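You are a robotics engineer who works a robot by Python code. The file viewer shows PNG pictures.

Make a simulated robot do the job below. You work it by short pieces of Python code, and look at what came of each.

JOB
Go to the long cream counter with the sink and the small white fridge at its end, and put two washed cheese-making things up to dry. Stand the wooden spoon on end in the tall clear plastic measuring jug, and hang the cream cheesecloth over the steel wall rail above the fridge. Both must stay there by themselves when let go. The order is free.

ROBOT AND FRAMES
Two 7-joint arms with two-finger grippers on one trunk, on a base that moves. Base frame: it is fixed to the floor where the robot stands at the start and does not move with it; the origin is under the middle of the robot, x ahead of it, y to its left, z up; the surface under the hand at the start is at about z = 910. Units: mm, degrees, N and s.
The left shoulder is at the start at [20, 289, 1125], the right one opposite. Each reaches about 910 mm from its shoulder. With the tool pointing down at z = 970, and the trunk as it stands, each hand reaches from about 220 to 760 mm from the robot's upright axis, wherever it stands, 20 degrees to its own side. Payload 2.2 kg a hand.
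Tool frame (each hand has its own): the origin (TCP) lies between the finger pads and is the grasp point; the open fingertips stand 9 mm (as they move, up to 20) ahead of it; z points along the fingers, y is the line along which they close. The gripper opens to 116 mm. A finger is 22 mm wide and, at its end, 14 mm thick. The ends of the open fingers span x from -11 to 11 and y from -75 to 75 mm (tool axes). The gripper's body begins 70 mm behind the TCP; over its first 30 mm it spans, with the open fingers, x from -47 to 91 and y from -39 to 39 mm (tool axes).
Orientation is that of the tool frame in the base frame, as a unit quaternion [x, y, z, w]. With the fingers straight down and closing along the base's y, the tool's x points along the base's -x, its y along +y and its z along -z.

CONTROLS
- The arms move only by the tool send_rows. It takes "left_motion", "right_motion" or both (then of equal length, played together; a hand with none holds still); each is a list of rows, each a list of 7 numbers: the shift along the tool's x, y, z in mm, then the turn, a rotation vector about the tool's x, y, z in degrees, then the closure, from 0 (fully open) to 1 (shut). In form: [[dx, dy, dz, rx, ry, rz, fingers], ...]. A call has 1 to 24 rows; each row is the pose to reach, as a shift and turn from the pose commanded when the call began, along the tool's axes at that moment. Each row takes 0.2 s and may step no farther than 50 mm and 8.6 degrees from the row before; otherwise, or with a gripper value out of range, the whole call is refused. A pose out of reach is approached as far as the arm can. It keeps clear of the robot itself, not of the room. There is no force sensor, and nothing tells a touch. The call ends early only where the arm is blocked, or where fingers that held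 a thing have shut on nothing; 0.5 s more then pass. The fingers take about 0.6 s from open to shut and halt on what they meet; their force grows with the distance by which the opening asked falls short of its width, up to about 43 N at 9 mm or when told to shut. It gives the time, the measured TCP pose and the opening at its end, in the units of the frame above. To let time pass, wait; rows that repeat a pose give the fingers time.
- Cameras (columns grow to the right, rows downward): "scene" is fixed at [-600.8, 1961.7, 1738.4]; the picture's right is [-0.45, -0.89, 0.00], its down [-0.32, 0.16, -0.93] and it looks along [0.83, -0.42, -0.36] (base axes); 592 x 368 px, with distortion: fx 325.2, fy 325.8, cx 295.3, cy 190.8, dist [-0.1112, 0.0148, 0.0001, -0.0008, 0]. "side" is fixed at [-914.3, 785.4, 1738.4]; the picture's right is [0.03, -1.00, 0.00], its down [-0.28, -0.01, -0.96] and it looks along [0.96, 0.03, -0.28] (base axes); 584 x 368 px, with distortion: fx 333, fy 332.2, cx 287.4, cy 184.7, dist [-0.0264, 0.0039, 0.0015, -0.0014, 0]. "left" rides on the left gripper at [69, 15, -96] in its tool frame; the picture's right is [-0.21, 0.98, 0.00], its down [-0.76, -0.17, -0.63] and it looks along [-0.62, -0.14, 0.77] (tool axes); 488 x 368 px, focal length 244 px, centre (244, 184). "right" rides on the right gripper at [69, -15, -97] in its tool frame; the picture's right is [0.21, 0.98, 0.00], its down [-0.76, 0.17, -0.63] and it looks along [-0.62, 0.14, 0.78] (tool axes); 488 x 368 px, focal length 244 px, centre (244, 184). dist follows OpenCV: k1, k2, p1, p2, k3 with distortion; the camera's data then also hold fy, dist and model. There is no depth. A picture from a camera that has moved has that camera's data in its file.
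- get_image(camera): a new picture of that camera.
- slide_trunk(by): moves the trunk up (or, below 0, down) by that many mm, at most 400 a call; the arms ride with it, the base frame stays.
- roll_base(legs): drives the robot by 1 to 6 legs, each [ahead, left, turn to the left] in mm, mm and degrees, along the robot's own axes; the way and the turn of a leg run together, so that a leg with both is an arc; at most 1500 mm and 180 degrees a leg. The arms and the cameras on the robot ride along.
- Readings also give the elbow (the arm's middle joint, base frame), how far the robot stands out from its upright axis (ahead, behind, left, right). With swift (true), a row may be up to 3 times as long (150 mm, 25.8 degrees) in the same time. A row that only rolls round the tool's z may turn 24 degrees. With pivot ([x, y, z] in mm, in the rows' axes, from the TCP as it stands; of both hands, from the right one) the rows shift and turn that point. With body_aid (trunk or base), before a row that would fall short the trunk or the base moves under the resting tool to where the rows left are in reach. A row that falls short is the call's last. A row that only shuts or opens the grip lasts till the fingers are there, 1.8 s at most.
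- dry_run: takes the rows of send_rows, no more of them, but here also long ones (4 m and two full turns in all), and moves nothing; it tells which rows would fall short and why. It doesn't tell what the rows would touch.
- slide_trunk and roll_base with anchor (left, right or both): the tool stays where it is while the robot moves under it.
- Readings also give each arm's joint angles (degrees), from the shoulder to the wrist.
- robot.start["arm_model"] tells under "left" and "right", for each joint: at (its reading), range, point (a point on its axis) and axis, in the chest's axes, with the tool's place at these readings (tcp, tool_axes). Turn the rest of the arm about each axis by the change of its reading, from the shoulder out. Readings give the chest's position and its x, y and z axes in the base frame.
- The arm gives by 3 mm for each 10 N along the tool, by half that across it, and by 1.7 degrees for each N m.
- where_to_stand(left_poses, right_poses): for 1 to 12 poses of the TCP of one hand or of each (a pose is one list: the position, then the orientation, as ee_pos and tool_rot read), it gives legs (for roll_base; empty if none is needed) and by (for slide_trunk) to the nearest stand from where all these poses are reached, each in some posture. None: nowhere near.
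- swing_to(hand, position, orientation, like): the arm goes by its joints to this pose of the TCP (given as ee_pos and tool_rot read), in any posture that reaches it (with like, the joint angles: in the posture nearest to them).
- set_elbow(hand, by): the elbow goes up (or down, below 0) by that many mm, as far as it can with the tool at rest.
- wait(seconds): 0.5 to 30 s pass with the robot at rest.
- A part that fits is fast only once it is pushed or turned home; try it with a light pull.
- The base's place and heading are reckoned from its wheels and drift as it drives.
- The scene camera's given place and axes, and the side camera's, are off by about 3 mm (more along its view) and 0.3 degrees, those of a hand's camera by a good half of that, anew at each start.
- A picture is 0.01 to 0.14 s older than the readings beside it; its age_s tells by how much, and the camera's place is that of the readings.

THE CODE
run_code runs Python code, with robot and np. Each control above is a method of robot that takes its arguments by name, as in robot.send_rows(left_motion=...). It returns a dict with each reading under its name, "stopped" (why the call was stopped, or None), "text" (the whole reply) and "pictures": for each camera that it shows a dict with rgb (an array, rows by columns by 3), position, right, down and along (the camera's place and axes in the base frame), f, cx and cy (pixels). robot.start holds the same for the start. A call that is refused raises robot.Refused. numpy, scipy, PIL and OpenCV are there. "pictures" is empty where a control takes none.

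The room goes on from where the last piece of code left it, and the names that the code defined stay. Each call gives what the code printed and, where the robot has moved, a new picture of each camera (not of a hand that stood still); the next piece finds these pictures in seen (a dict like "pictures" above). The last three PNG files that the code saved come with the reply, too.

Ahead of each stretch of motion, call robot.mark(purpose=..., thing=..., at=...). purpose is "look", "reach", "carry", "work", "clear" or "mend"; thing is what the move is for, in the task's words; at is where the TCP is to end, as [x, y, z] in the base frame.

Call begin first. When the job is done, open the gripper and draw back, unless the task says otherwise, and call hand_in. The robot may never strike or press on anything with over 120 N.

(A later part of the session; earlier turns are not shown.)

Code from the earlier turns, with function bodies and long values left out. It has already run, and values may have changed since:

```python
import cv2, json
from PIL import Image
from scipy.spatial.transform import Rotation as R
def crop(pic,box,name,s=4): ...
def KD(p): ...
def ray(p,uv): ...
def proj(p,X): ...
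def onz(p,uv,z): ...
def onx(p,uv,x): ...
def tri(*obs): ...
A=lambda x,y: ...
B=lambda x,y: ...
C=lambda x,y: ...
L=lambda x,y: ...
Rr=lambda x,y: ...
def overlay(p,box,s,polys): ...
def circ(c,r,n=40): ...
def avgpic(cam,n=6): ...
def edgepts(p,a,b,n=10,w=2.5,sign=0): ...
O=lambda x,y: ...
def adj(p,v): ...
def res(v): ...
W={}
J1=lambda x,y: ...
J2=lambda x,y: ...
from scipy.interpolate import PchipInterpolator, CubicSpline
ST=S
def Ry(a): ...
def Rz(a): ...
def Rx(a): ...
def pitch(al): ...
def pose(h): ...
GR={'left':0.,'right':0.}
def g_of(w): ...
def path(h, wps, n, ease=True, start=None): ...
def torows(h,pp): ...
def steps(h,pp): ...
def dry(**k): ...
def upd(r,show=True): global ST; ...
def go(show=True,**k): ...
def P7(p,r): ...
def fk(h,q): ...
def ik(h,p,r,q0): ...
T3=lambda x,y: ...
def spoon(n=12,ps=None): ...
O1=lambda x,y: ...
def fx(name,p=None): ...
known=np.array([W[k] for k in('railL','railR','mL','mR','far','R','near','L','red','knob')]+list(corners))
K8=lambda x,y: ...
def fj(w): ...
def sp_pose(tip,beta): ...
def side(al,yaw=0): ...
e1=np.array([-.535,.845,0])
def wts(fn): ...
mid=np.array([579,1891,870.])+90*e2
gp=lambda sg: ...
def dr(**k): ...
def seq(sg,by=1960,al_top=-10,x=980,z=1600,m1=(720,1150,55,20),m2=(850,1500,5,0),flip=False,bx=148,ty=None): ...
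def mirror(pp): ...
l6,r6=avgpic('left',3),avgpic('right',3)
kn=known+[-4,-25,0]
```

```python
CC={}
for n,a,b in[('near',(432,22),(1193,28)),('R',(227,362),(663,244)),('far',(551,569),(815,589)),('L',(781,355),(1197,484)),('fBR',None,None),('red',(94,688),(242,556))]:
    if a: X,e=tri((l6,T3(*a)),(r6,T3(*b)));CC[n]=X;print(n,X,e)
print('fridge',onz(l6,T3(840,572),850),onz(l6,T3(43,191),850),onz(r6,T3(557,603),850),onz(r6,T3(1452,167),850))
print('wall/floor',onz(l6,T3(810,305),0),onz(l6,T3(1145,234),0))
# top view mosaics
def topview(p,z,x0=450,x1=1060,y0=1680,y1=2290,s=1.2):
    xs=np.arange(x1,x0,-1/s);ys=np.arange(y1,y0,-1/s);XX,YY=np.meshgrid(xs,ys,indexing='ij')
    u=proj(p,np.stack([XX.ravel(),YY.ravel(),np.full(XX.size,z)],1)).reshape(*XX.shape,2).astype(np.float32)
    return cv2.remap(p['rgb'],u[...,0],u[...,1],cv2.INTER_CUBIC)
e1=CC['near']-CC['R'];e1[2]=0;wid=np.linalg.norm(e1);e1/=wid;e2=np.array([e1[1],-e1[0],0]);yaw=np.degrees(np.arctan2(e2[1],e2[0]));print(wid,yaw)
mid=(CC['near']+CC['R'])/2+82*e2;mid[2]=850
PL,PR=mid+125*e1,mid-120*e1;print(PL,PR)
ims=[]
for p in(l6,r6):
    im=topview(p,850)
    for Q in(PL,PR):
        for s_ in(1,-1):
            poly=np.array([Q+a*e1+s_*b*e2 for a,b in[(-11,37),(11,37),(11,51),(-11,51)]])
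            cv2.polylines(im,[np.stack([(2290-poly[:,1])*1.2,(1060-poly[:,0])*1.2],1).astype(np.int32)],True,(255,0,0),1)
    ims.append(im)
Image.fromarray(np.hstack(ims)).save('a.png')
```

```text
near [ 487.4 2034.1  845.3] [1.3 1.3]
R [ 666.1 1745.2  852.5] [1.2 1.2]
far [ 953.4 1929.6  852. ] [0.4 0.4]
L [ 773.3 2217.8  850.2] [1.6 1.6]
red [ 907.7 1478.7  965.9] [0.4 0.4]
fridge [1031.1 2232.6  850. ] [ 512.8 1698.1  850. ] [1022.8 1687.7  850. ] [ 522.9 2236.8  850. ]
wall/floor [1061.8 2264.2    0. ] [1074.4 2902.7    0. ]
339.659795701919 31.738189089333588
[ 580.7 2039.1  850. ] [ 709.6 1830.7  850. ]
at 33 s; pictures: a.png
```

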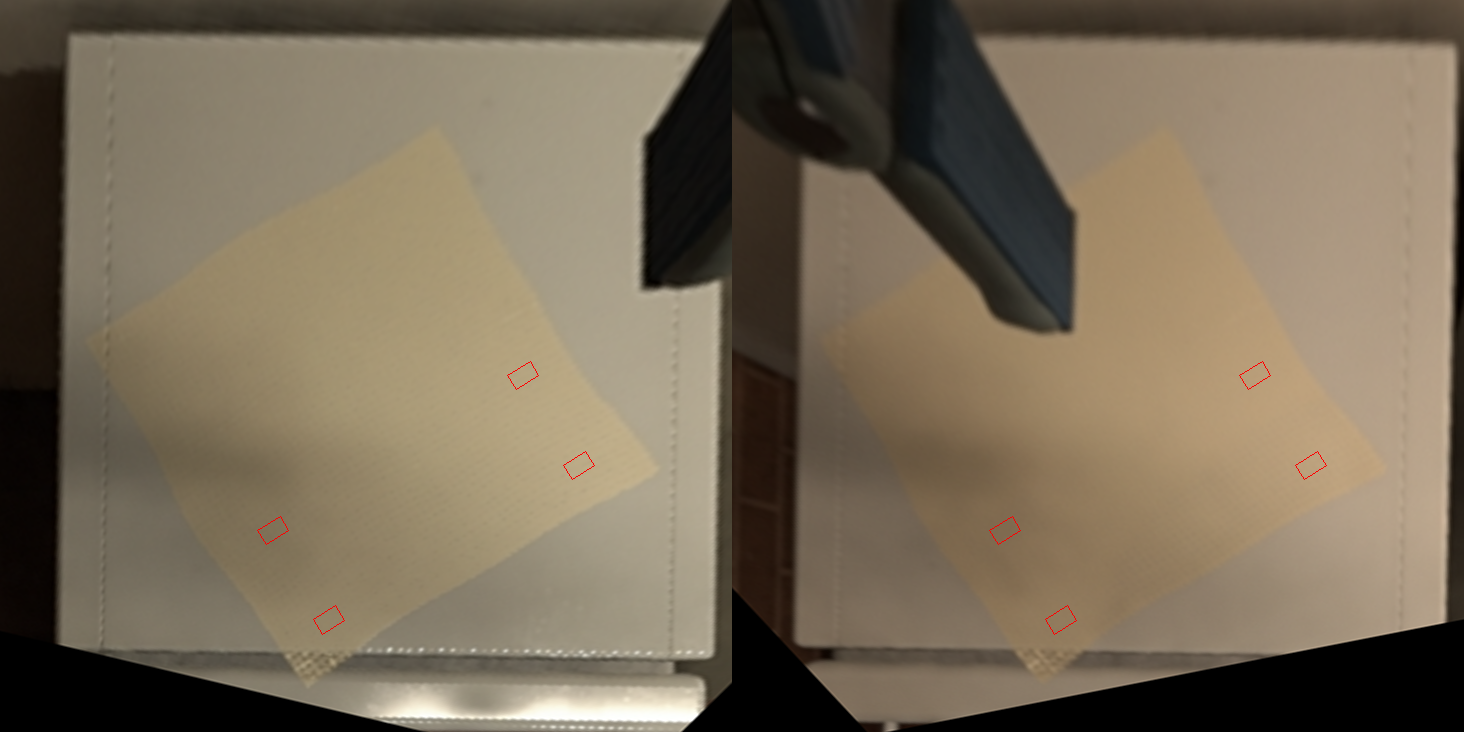

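```python
p_,r_=pose('right')
ct={'position':np.array([69,-15,-97.]),'right':r_.inv().apply(np.array(r6['right'])),'down':r_.inv().apply(np.array(r6['down'])),'along':r_.inv().apply(np.array(r6['along'])),'f':244.3,'cx':244.,'cy':184.}
for w,u in[(114.7,(367,168)),(74.4,T3(963,452)),(48.6,(140+930/6-.5,70+443/6-.5)),(11.1,T3(783,417))]: print(w,onx(ct,u,11))
PL,PR=mid+130*e1,mid-118*e1
RG=side(90,yaw)
def chest():
    return np.array(ST['chest position']),R.from_matrix(np.array(ST['chest axes']).T)
cp,cr=chest()
for q0 in ([90,10,45,95,-70,-30,20],[80,25,50,95,-80,-40,20]):
    q,e=ik('left',cr.inv().apply(PL+[0,0,100]-cp),cr.inv()*RG,np.array(q0,float));print(q,e,cp+cr.apply(fk('left',q)[2][3]))
```

```text
114.7 [11.  62.7  5.9]
74.4 [11.  39.4 15.3]
48.6 [11.  25.2 17.2]
11.1 [11.   6.4 15.2]
[106.4   6.   36.7 103.9 -81.2 -37.1  28.1] 0.007468863846626417 [ 534.  2247.5 1422.6]
[ 97.4  15.5  49.6 103.9 -92.1 -51.1  29.2] 0.0063486792130977455 [ 535.5 2302.4 1369.6]
at 33 s; pictures: none, as the robot has not moved
```

```python
robot.mark(purpose='reach',thing='cheesecloth',at=list(map(float,PL+[0,0,16])))
r=upd(robot.swing_to(hand='left',position=list(map(float,PL+[0,0,100])),orientation=list(map(float,RG.as_quat())),like=[102,11,43,104,-87,-44,29]))
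ppr=path('right',[(1,PR+[0,0,45],RG,g_of(76))],11)
ppl=path('left',[(1,PL+[0,0,45],RG,g_of(76))],11)
print(steps('right',ppr)); t=dr(left=ppl,right=ppr);print(t)
if r['stopped'] is None and t.startswith('every'):
    r=go(left=ppl,right=ppr)
```

```text
time: 37.0
left_ee_pos: [578.6, 2043.9, 950.5]
left_tool_rot: [0.487, 0.873, 0.001, -0.002]
left_gripper_width: 114.1
left_joint angles: [104.9, 8.6, 39.8, 104.6, -84.7, -40.8, 29.5]
left_elbow: [532.7, 2262.9, 1414.7]
right_ee_pos: [579.1, 1779.9, 1279.0]
right_tool_rot: [0.011, 1.0, -0.003, 0.0]
right_gripper_width: 74.4
right_joint angles: [130.4, 31.7, 64.9, 110.8, -58.9, -78.1, 68.4]
right_elbow: [419.7, 1487.1, 1543.2]
trunk travel left (down, up): [-487.0, 3.0]
robot x, y, heading: [151.1, 1947.4, -1.1]
stands out: [495.0, 283.0, 391.0, 533.0]
chest position: [156.3, 1944.6, 1342.5]
chest axes: [[0.9998, -0.0177, -0.0043], [0.0177, 0.9998, 0.0007], [0.0043, -0.0008, 1.0]]
(np.float64(49.750352507730604), np.float64(6.940175280721666))
every row is in reach
time: 40.5
left_ee_pos: [577.5, 2043.0, 894.2]
left_tool_rot: [0.486, 0.874, -0.002, 0.0]
left_gripper_width: 73.7
left_joint angles: [98.2, 5.8, 36.8, 99.2, -88.8, -37.0, 31.6]
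left_elbow: [539.8, 2246.1, 1373.1]
right_ee_pos: [708.7, 1832.8, 894.3]
right_tool_rot: [0.488, 0.873, 0.0, 0.002]
right_gripper_width: 74.4
right_joint angles: [89.6, 5.7, 45.2, 68.8, -71.3, -48.5, 113.7]
right_elbow: [527.3, 1639.1, 1321.1]
left joints allow a turn about the tool's z of: [200.0, -140.0]
right joints allow a turn about the tool's z of: [60.0, -280.0]
trunk travel left (down, up): [-487.0, 3.0]
robot x, y, heading: [151.1, 1947.4, -1.1]
stands out: [616.0, 283.0, 375.0, 384.0]
chest position: [156.1, 1946.3, 1343.9]
chest axes: [[0.9998, -0.0176, -0.0051], [0.0176, 0.9998, 0.0], [0.0051, -0.0001, 1.0]]
at 41 s; pictures: scene, right, left, side
```

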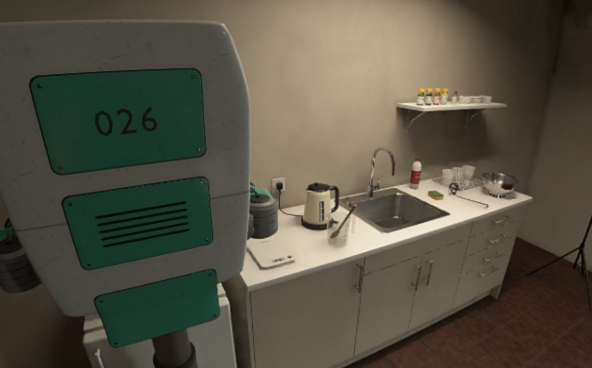

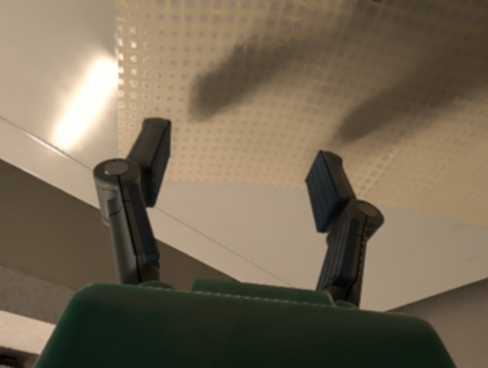

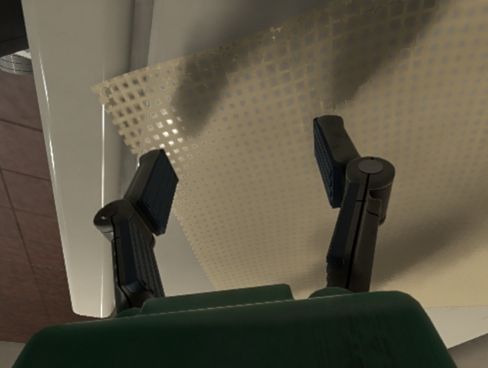

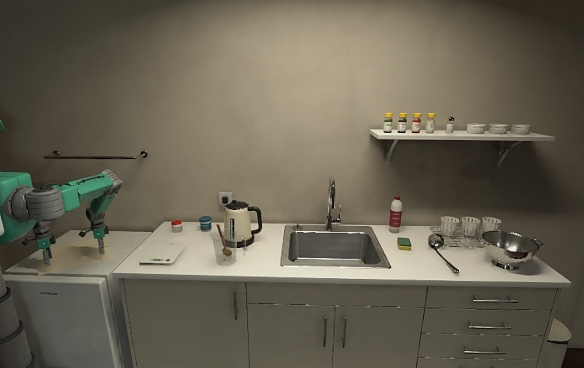

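```python
l7,r7=seen['left'],seen['right']
fp=np.array([Q+a*e1+s_*b*e2 for Q in(PL,PR) for s_ in(1,-1) for a,b in[(-11,37),(11,37),(11,51),(-11,51)]])
cc=np.array([CC[k] for k in('near','R','far','L')])
fe=np.vstack([np.linspace([512.8,1698.1,850],[522.9,2236.8,850],40),np.linspace([512.8,1698.1,850],[1022.8,1687.7,850],40)])
Image.fromarray(overlay(l7,(0,0,488,320),3,[fp,cc,fe])).save('a.png')
Image.fromarray(overlay(r7,(0,0,488,320),3,[fp,cc,fe])).save('b.png')
HS=121.
def both(c,al_,yw=0,toe=0,g=1.):
    return {h:(np.array(c,float)+sg*HS*Rz(yw).apply([0,1,0]),side(al_,yw-sg*toe),g) for h,sg in(('left',1),('right',-1))}
c0=(PL+PR)/2+[0,0,16]
wps=[both(c0,90,yaw),both(c0+[20,10,130],85,yaw),both([730,1955,1200],55,15),both([850,1960,1510],5,-1),both([985,1960,1610],-5,-1,4),both([985,1960,1530],0,-1,4),both([895,1960,1310],40,-1)]
print(dr(**{h:[w[h] for w in wps] for h in('left','right')}))
```

```text
every row is in reach
at 41 s; pictures: scene, side, a.png, b.png
```

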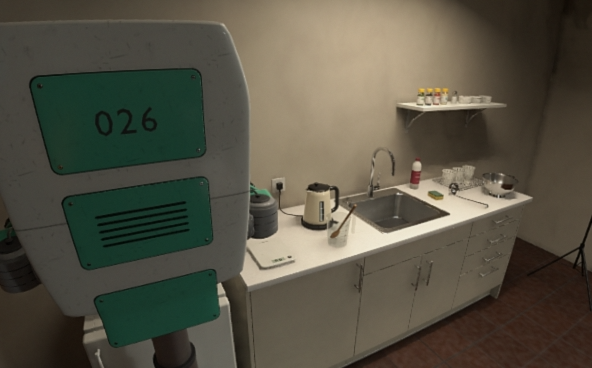

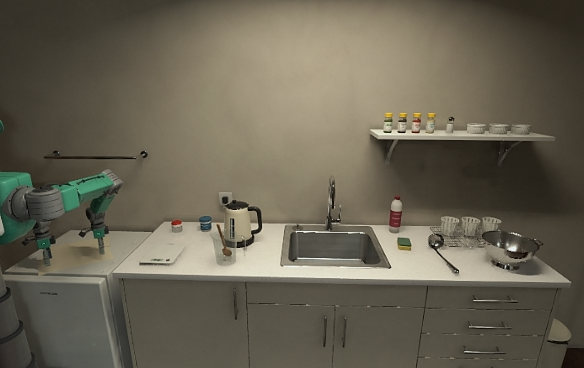

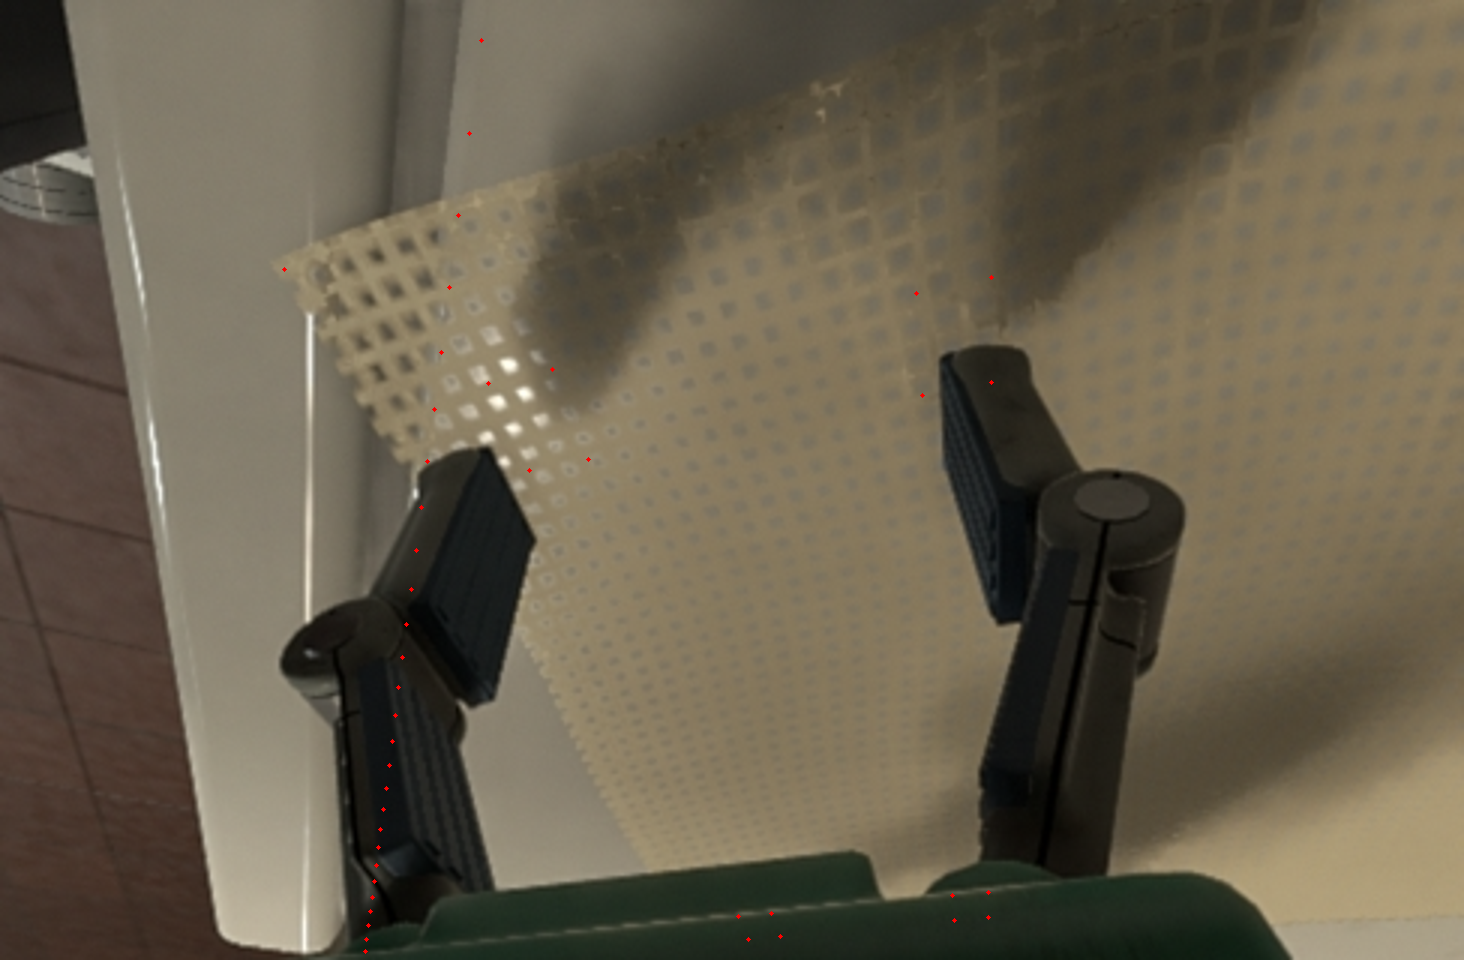

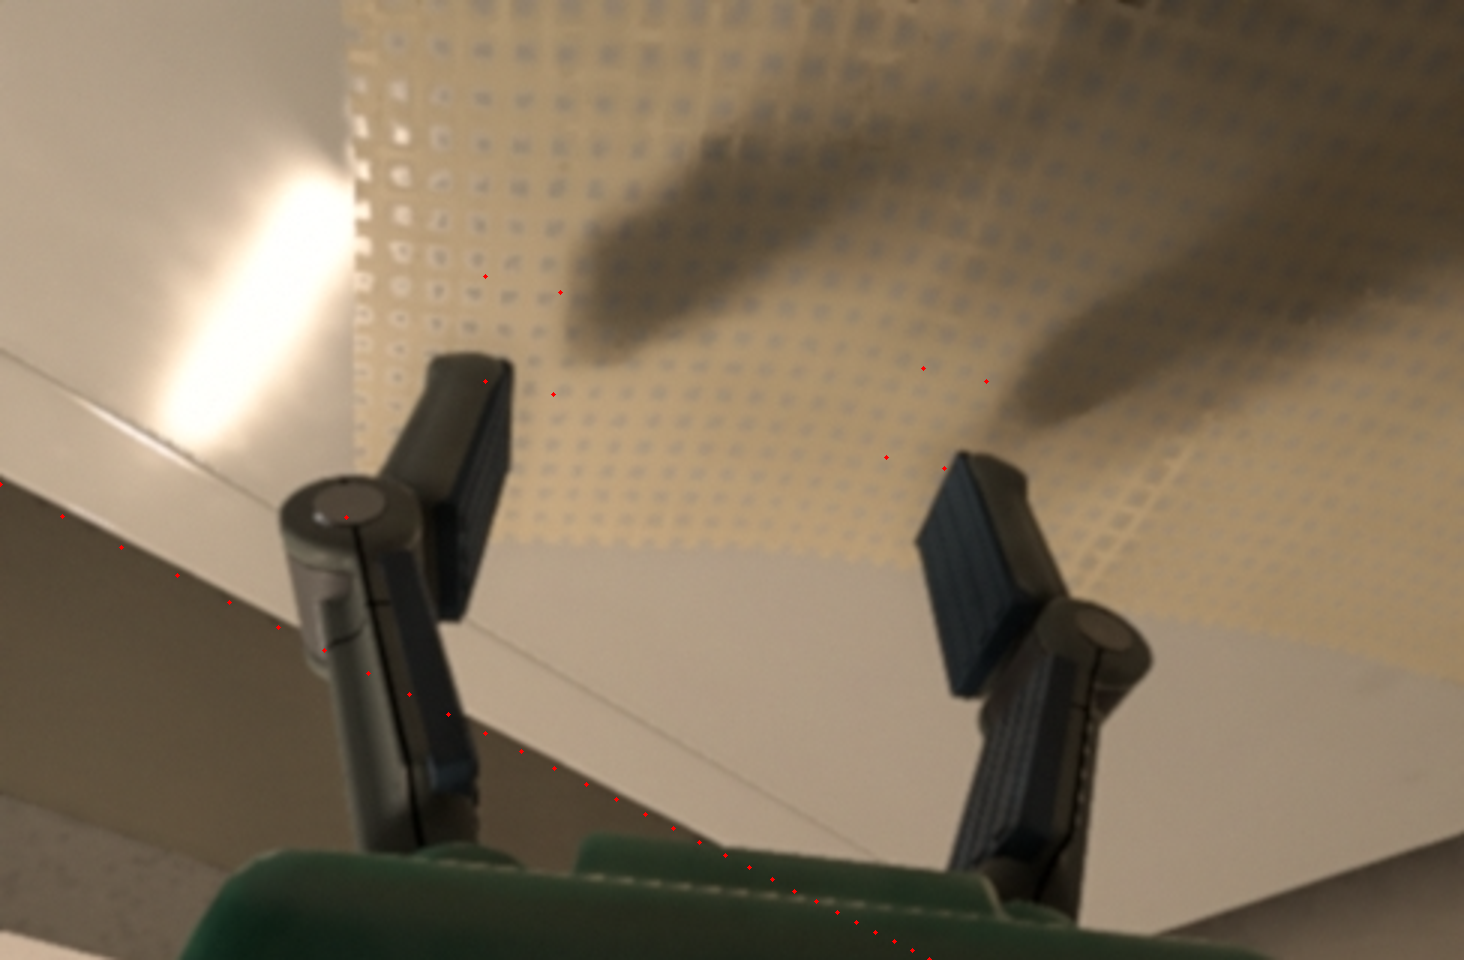

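```python
robot.mark(purpose='reach',thing='cheesecloth',at=list(map(float,PL+[0,0,16])))
r=go(show=False,left=path('left',[(1,PL+[0,0,16],RG,g_of(76))],3),right=path('right',[(1,PR+[0,0,16],RG,g_of(76))],3))
print(r['stopped'],r['left_ee_pos'],r['right_ee_pos'],r['left_gripper_width'],r['right_gripper_width'])
if r['pictures']:
    Image.fromarray(np.hstack([r['pictures']['left']['rgb'],r['pictures']['right']['rgb']])).resize((1464,552)).save('a.png')
if r['stopped'] is None:
    rows=[[0,0,0,0,0,0,1.]]
    r=upd(robot.send_rows(left_motion=rows,right_motion=rows));GR['left']=GR['right']=1.
```

```text
None [578.3, 2041.5, 869.1] [708.4, 1831.8, 868.3] 73.7 74.4
time: 46.7
left_ee_pos: [576.2, 2042.1, 870.1]
left_tool_rot: [0.488, 0.873, -0.001, 0.002]
left_gripper_width: 1.6
left_joint angles: [95.1, 4.9, 36.1, 96.3, -90.6, -36.1, 31.9]
left_elbow: [542.0, 2243.3, 1352.0]
right_ee_pos: [709.0, 1831.6, 869.6]
right_tool_rot: [0.486, 0.874, -0.001, 0.0]
right_gripper_width: 2.1
right_joint angles: [85.8, 4.9, 46.0, 64.5, -71.9, -48.7, 111.4]
right_elbow: [528.0, 1643.8, 1294.9]
left joints allow a turn about the tool's z of: [200.0, -140.0]
right joints allow a turn about the tool's z of: [100.0, -280.0]
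trunk travel left (down, up): [-487.0, 3.0]
robot x, y, heading: [151.1, 1947.4, -1.1]
stands out: [618.0, 283.0, 370.0, 380.0]
chest position: [154.7, 1946.8, 1342.3]
chest axes: [[0.9998, -0.0177, -0.0033], [0.0177, 0.9998, 0.0002], [0.0033, -0.0002, 1.0]]
at 47 s; pictures: scene, right, left, side
```

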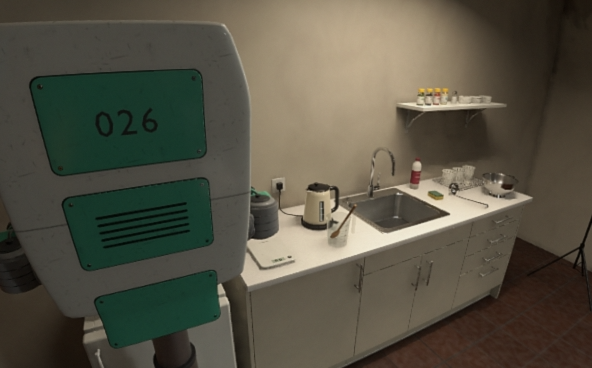

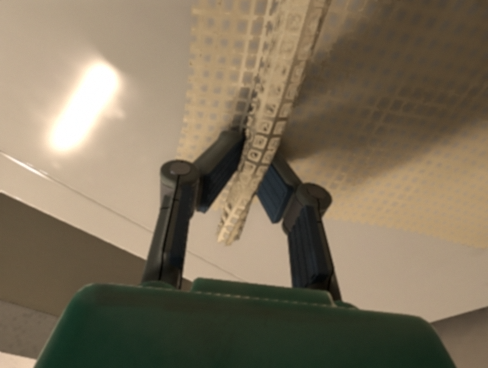

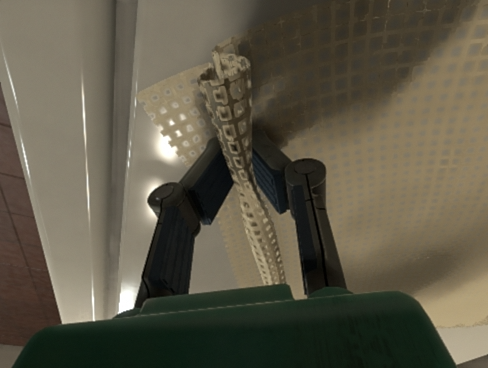

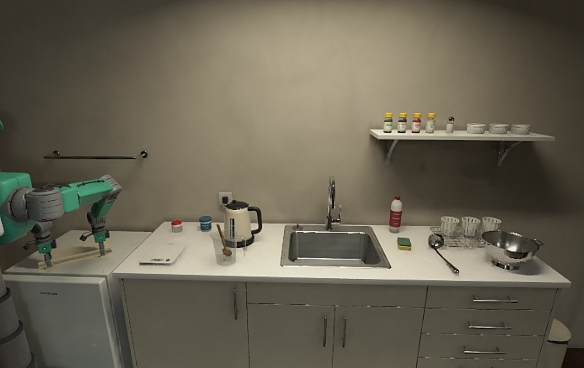

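```python
def two(ws,n,us=None,ease=True):
    # ws rows: cx,cy,cz,pitch,yaw,toe,half-separation,grip
    ws=np.array(ws,float); us=us or np.linspace(0,1,len(ws)); f=PchipInterpolator(us,ws)
    t=np.arange(1,n+1)/n; u=0.3*t+0.7*(1-np.cos(np.pi*t))/2 if ease else t
    out={'left':[],'right':[]}
    for w in f(np.clip(u,0,1)):
        for h,sg in(('left',1),('right',-1)):
            out[h].append((w[:3]+sg*w[6]*Rz(w[4]).apply([0,1,0]),side(w[3],w[4]-sg*w[5]),float(np.clip(w[7],0,1))))
    return out
ST=dict(ST);ST['left_ee_pos']=[578,2042.5,866];ST['right_ee_pos']=[708.6,1832,866]
w0=[*c0,90,yaw,0,124,1]
w1=[830,1960,1500,8,-0.8,2,121,1]
pp=two([w0,[*(c0+[25,8,125]),83,yaw-3,0,122,1],[745,1955,1230,48,12,0,121,1],w1],22,[0,.22,.6,1])
print(steps('left',pp['left']),steps('right',pp['right']));t=dr(**pp);print(t)
if t.startswith('every'):
    robot.mark(purpose='carry',thing='cheesecloth',at=[895.,2081.,1310.])
    r=go(**pp)
    l8,r8,s8=avgpic('left',1),avgpic('right',1),fx('side',avgpic('side',2))
    DR=np.array([-6,-27,0.])
    rail=np.linspace(W['railR'],W['railL'],30)+DR; mounts=np.array([W['mR'],W['mL']])+DR
    Image.fromarray(overlay(l8,(0,0,488,368),3,[rail,mounts])).save('a.png')
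    Image.fromarray(overlay(r8,(0,0,488,368),3,[rail,mounts])).save('b.png')
    Image.fromarray(overlay(s8,(0,80,180,220),7,[np.array([pose(h)[0]-DR for h in('left','right')])])).save('c.png')
```

```text
(np.float64(45.74336334704139), np.float64(7.564101832083362)) (np.float64(41.72662578242329), np.float64(7.564101832083362))
every row is in reach
time: 51.7
left_ee_pos: [828.9, 2079.6, 1500.1]
left_tool_rot: [0.548, 0.518, 0.455, 0.474]
left_gripper_width: 1.6
left_joint angles: [148.5, 15.6, 40.3, 99.1, -135.9, -44.3, 23.7]
left_elbow: [382.6, 2310.2, 1634.9]
right_ee_pos: [829.0, 1837.3, 1501.2]
right_tool_rot: [0.528, 0.539, 0.47, 0.458]
right_gripper_width: 2.1
right_joint angles: [117.3, 24.5, 84.3, 94.8, -145.0, -68.4, 173.0]
right_elbow: [470.5, 1530.2, 1497.9]
left joints allow a turn about the tool's z of: [260.0, -210.0]
right joints allow a turn about the tool's z of: [20.0, -270.0]
trunk travel left (down, up): [-487.0, 3.0]
robot x, y, heading: [151.1, 1947.4, -1.1]
stands out: [704.0, 283.0, 443.0, 479.0]
chest position: [157.3, 1947.2, 1342.4]
chest axes: [[0.9998, -0.0176, -0.0045], [0.0176, 0.9998, 0.0], [0.0045, -0.0001, 1.0]]
at 52 s; pictures: scene, right, left, side, a.png, b.png, c.png
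```

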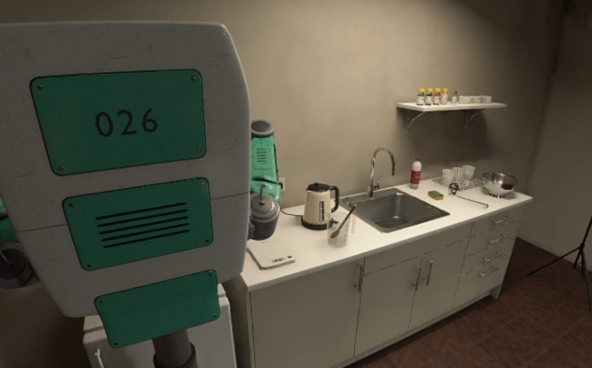

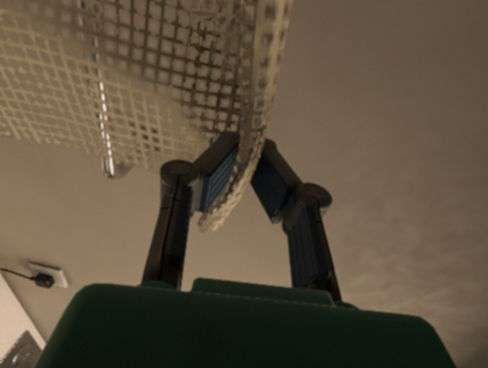

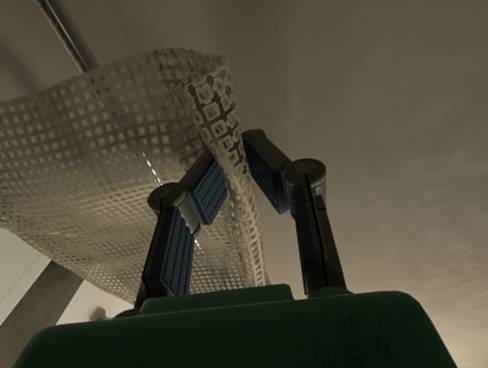

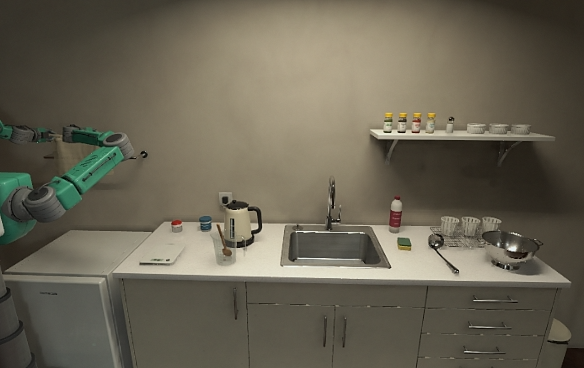

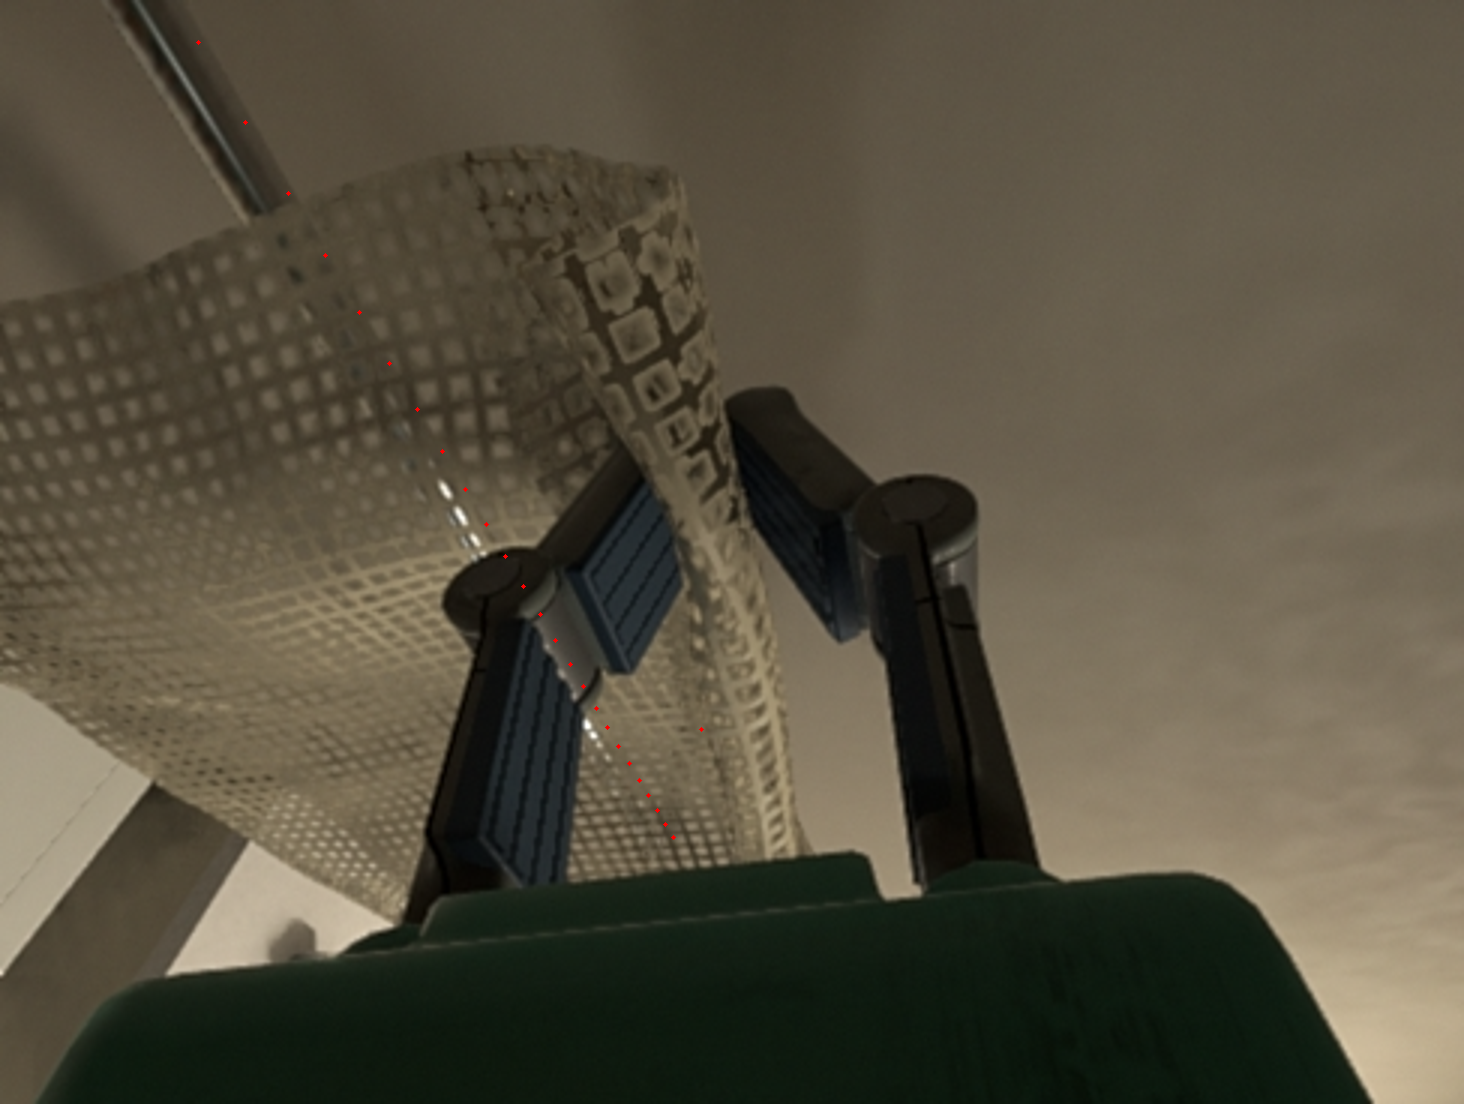

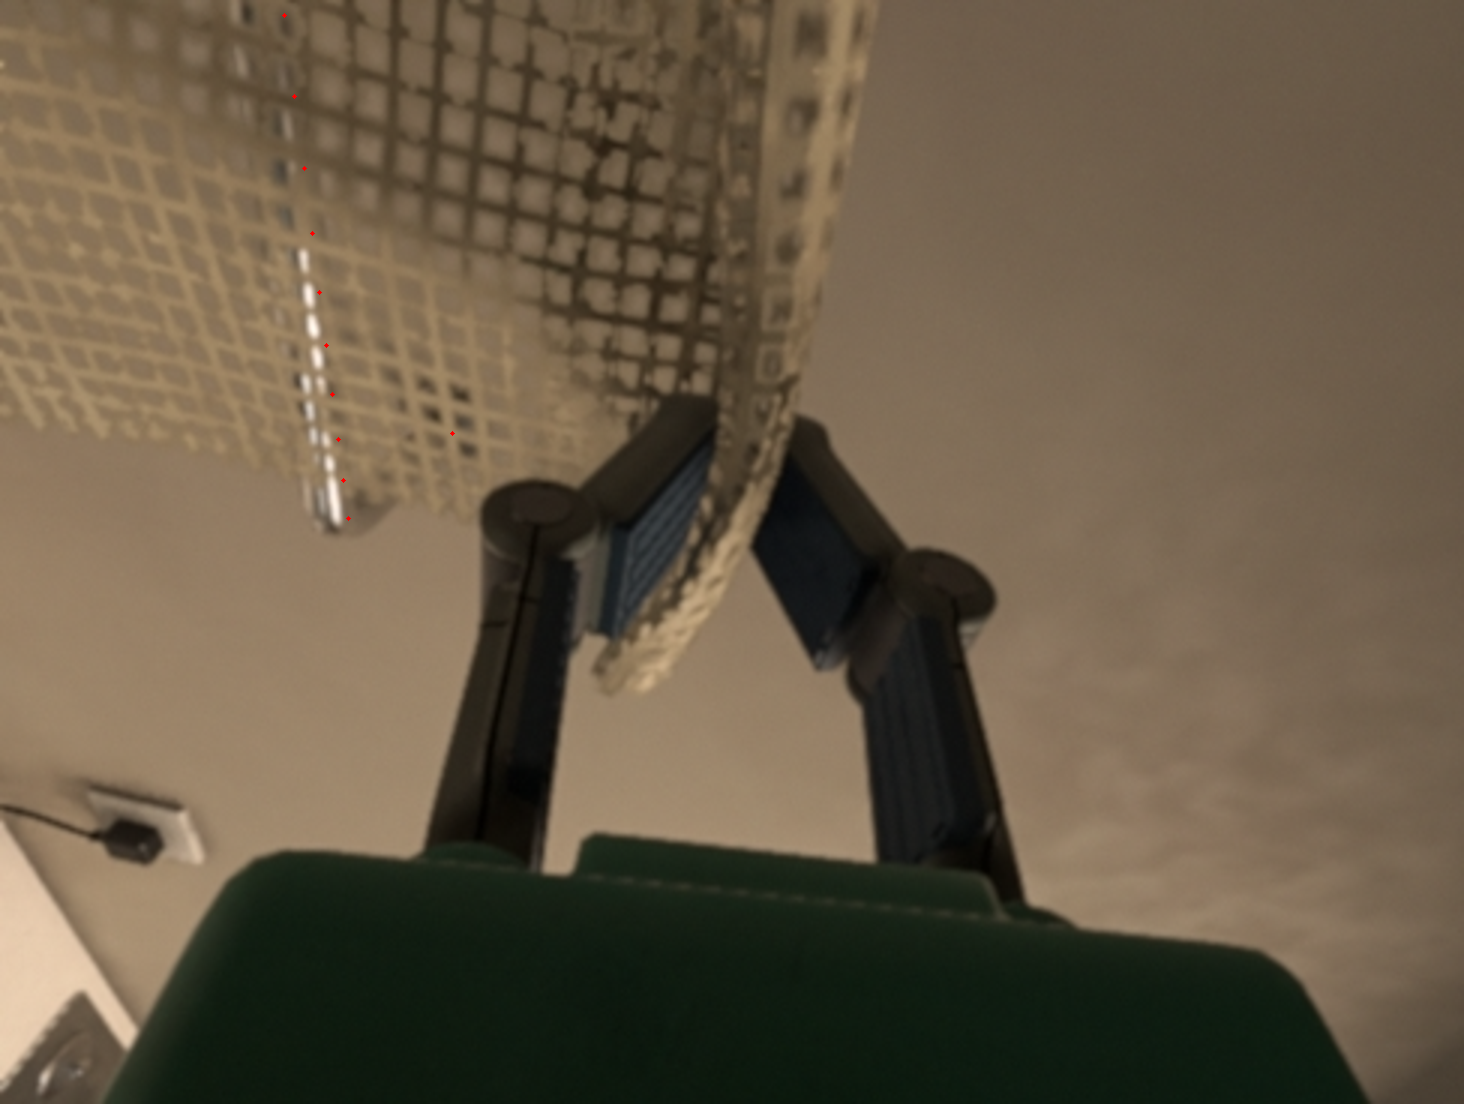

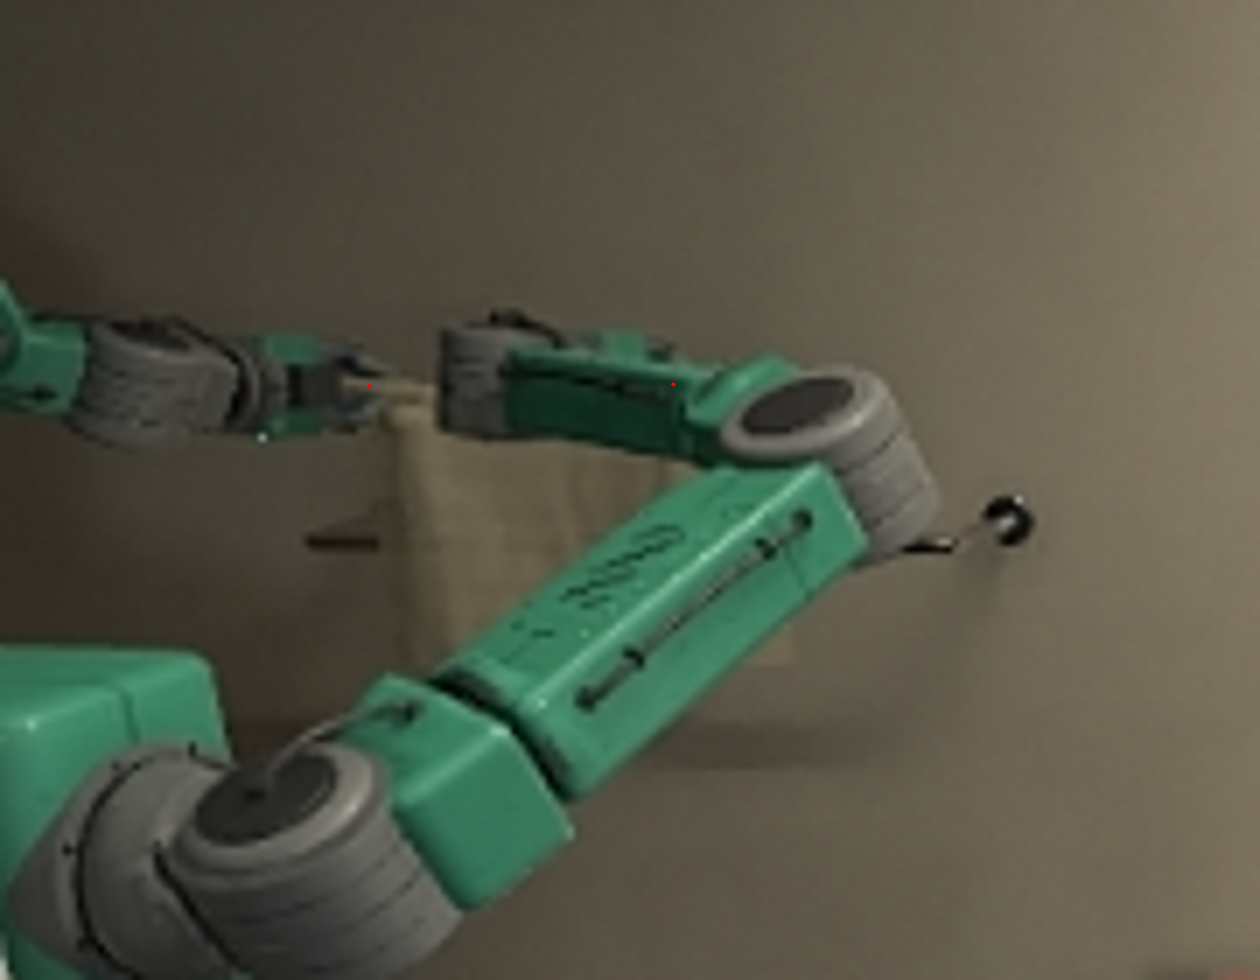

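```python
for z in(1345,1350):
    print(z,[onz(l8,T3(*u),z) for u in[(141,3),(272,208),(590,732)]],[onz(r8,T3(*u),z) for u in[(266,10),(330,520)]])
print('rail end',tri((r8,T3(333,521)),(dict(s8,position=s8['position']+DR),(947/7-.5,80+546/7-.5))))
print('mount',onz(r8,T3(435,420),1350),'socket',onx(r8,T3(145,825),1052),onx(dict(s8,position=s8['position']+DR),B(902,275),1052))
s8d=dict(s8,position=s8['position']+DR)
for x in(840,860,880):
    print(x,'side corner',onx(s8d,(793/7-.5,80+662/7-.5),x),'hem',[onx(l8,T3(*u),x) for u in[(15,685),(160,783),(400,922)]],'right edge',onx(r8,T3(0,420),x))
```

```text
1345 [array([ 954.2, 2167.7, 1345. ]), array([ 955.6, 2115.9, 1345. ]), array([ 951.5, 1839.1, 1345. ])] [array([ 959.9, 1869.7, 1345. ]), array([ 955.7, 1698.7, 1345. ])]
1350 [array([ 948.3, 2167.3, 1350. ]), array([ 949.7, 2117. , 1350. ]), array([ 945.7, 1847.7, 1350. ])] [array([ 952.5, 1870.7, 1350. ]), array([ 948.4, 1705.2, 1350. ])]
rail end (array([ 953. , 1701. , 1349.1]), array([1., 1.]))
mount [1039.1 1704.6 1350. ] socket [1052.  1188.9 1055.3] [1052.  1205.7 1071.1]
840 side corner [ 840.  1781.  1278.7] hem [array([ 840. , 2035.4, 1272.5]), array([ 840. , 1981.1, 1274.8]), array([ 840. , 1866. , 1298.5])] right edge [ 840.  1807.5 1360.3]
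860 side corner [ 860.  1792.6 1273.4] hem [array([ 860. , 2011.8, 1221.6]), array([ 860. , 1946.7, 1224.3]), array([ 860. , 1808.5, 1252.8])] right edge [ 860.  1790.  1334.8]
880 side corner [ 880.  1804.3 1268.2] hem [array([ 880. , 1988.3, 1170.6]), array([ 880. , 1912.3, 1173.8]), array([ 880. , 1751.1, 1207. ])] right edge [ 880.  1772.6 1309.2]
at 52 s; pictures: none, as the robot has not moved
```

```python
w2=[986,1960,1606,0,0,3,121,1]
pp=two([w1,[900,1960,1598,2,-.4,2.5,121,1],w2],12,[0,.55,1])
print(steps('left',pp['left']),steps('right',pp['right']));t=dr(**pp);print(t)
w3=[984,1960,1490,5,0,2,121,1];w4=[915,1960,1420,20,0,1,121,1];w5=[885,1960,1335,40,0,0,121,1]
p2=two([w2,w3,w4,w5],12,ease=False)
t2=dr(**{h:pp[h]+p2[h] for h in pp});print(t2)
def look3():
    global l8,r8,s8d
    l8,r8,s8=avgpic('left',1),avgpic('right',1),fx('side',avgpic('side',2)); s8d=dict(s8,position=s8['position']+DR)
    br=lambda im:np.clip(im*1.5,0,255).astype(np.uint8)
    Image.fromarray(br(overlay(l8,(0,0,488,368),2,[rail]))).save('a.png')
    Image.fromarray(br(overlay(r8,(0,0,488,368),2,[rail]))).save('b.png')
    Image.fromarray(br(overlay(s8d,(0,80,180,220),6,[]))).save('c.png')
rail=np.linspace([951,1702,1349],[951,2255,1349],30)
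if t.startswith('every') and t2.startswith('every'):
    r=go(**pp); look3()
```

```text
(np.float64(23.835430542866636), np.float64(1.158765810711623)) (np.float64(23.984022122910115), np.float64(1.1692198798625526))
every row is in reach
every row is in reach
time: 56.4
left_ee_pos: [985.9, 2081.5, 1607.0]
left_tool_rot: [0.511, 0.487, 0.487, 0.514]
left_gripper_width: 1.6
left_joint angles: [132.4, 1.2, 35.4, 46.3, -111.9, -22.2, -4.6]
left_elbow: [462.5, 2220.2, 1570.7]
right_ee_pos: [988.4, 1839.0, 1605.8]
right_tool_rot: [0.488, 0.512, 0.513, 0.486]
right_gripper_width: 2.1
right_joint angles: [115.4, 2.3, 85.4, 36.8, -135.7, -36.5, 149.1]
right_elbow: [495.3, 1669.0, 1498.9]
left joints allow a turn about the tool's z of: [170.0, -220.0]
right joints allow a turn about the tool's z of: [30.0, -330.0]
trunk travel left (down, up): [-487.0, 3.0]
robot x, y, heading: [151.2, 1947.4, -1.1]
stands out: [861.0, 283.0, 359.0, 351.0]
chest position: [156.6, 1946.2, 1342.2]
chest axes: [[0.9998, -0.0177, -0.0056], [0.0177, 0.9998, -0.0002], [0.0056, 0.0001, 1.0]]
at 57 s; pictures: scene, right, left, side, a.png, b.png, c.png
```

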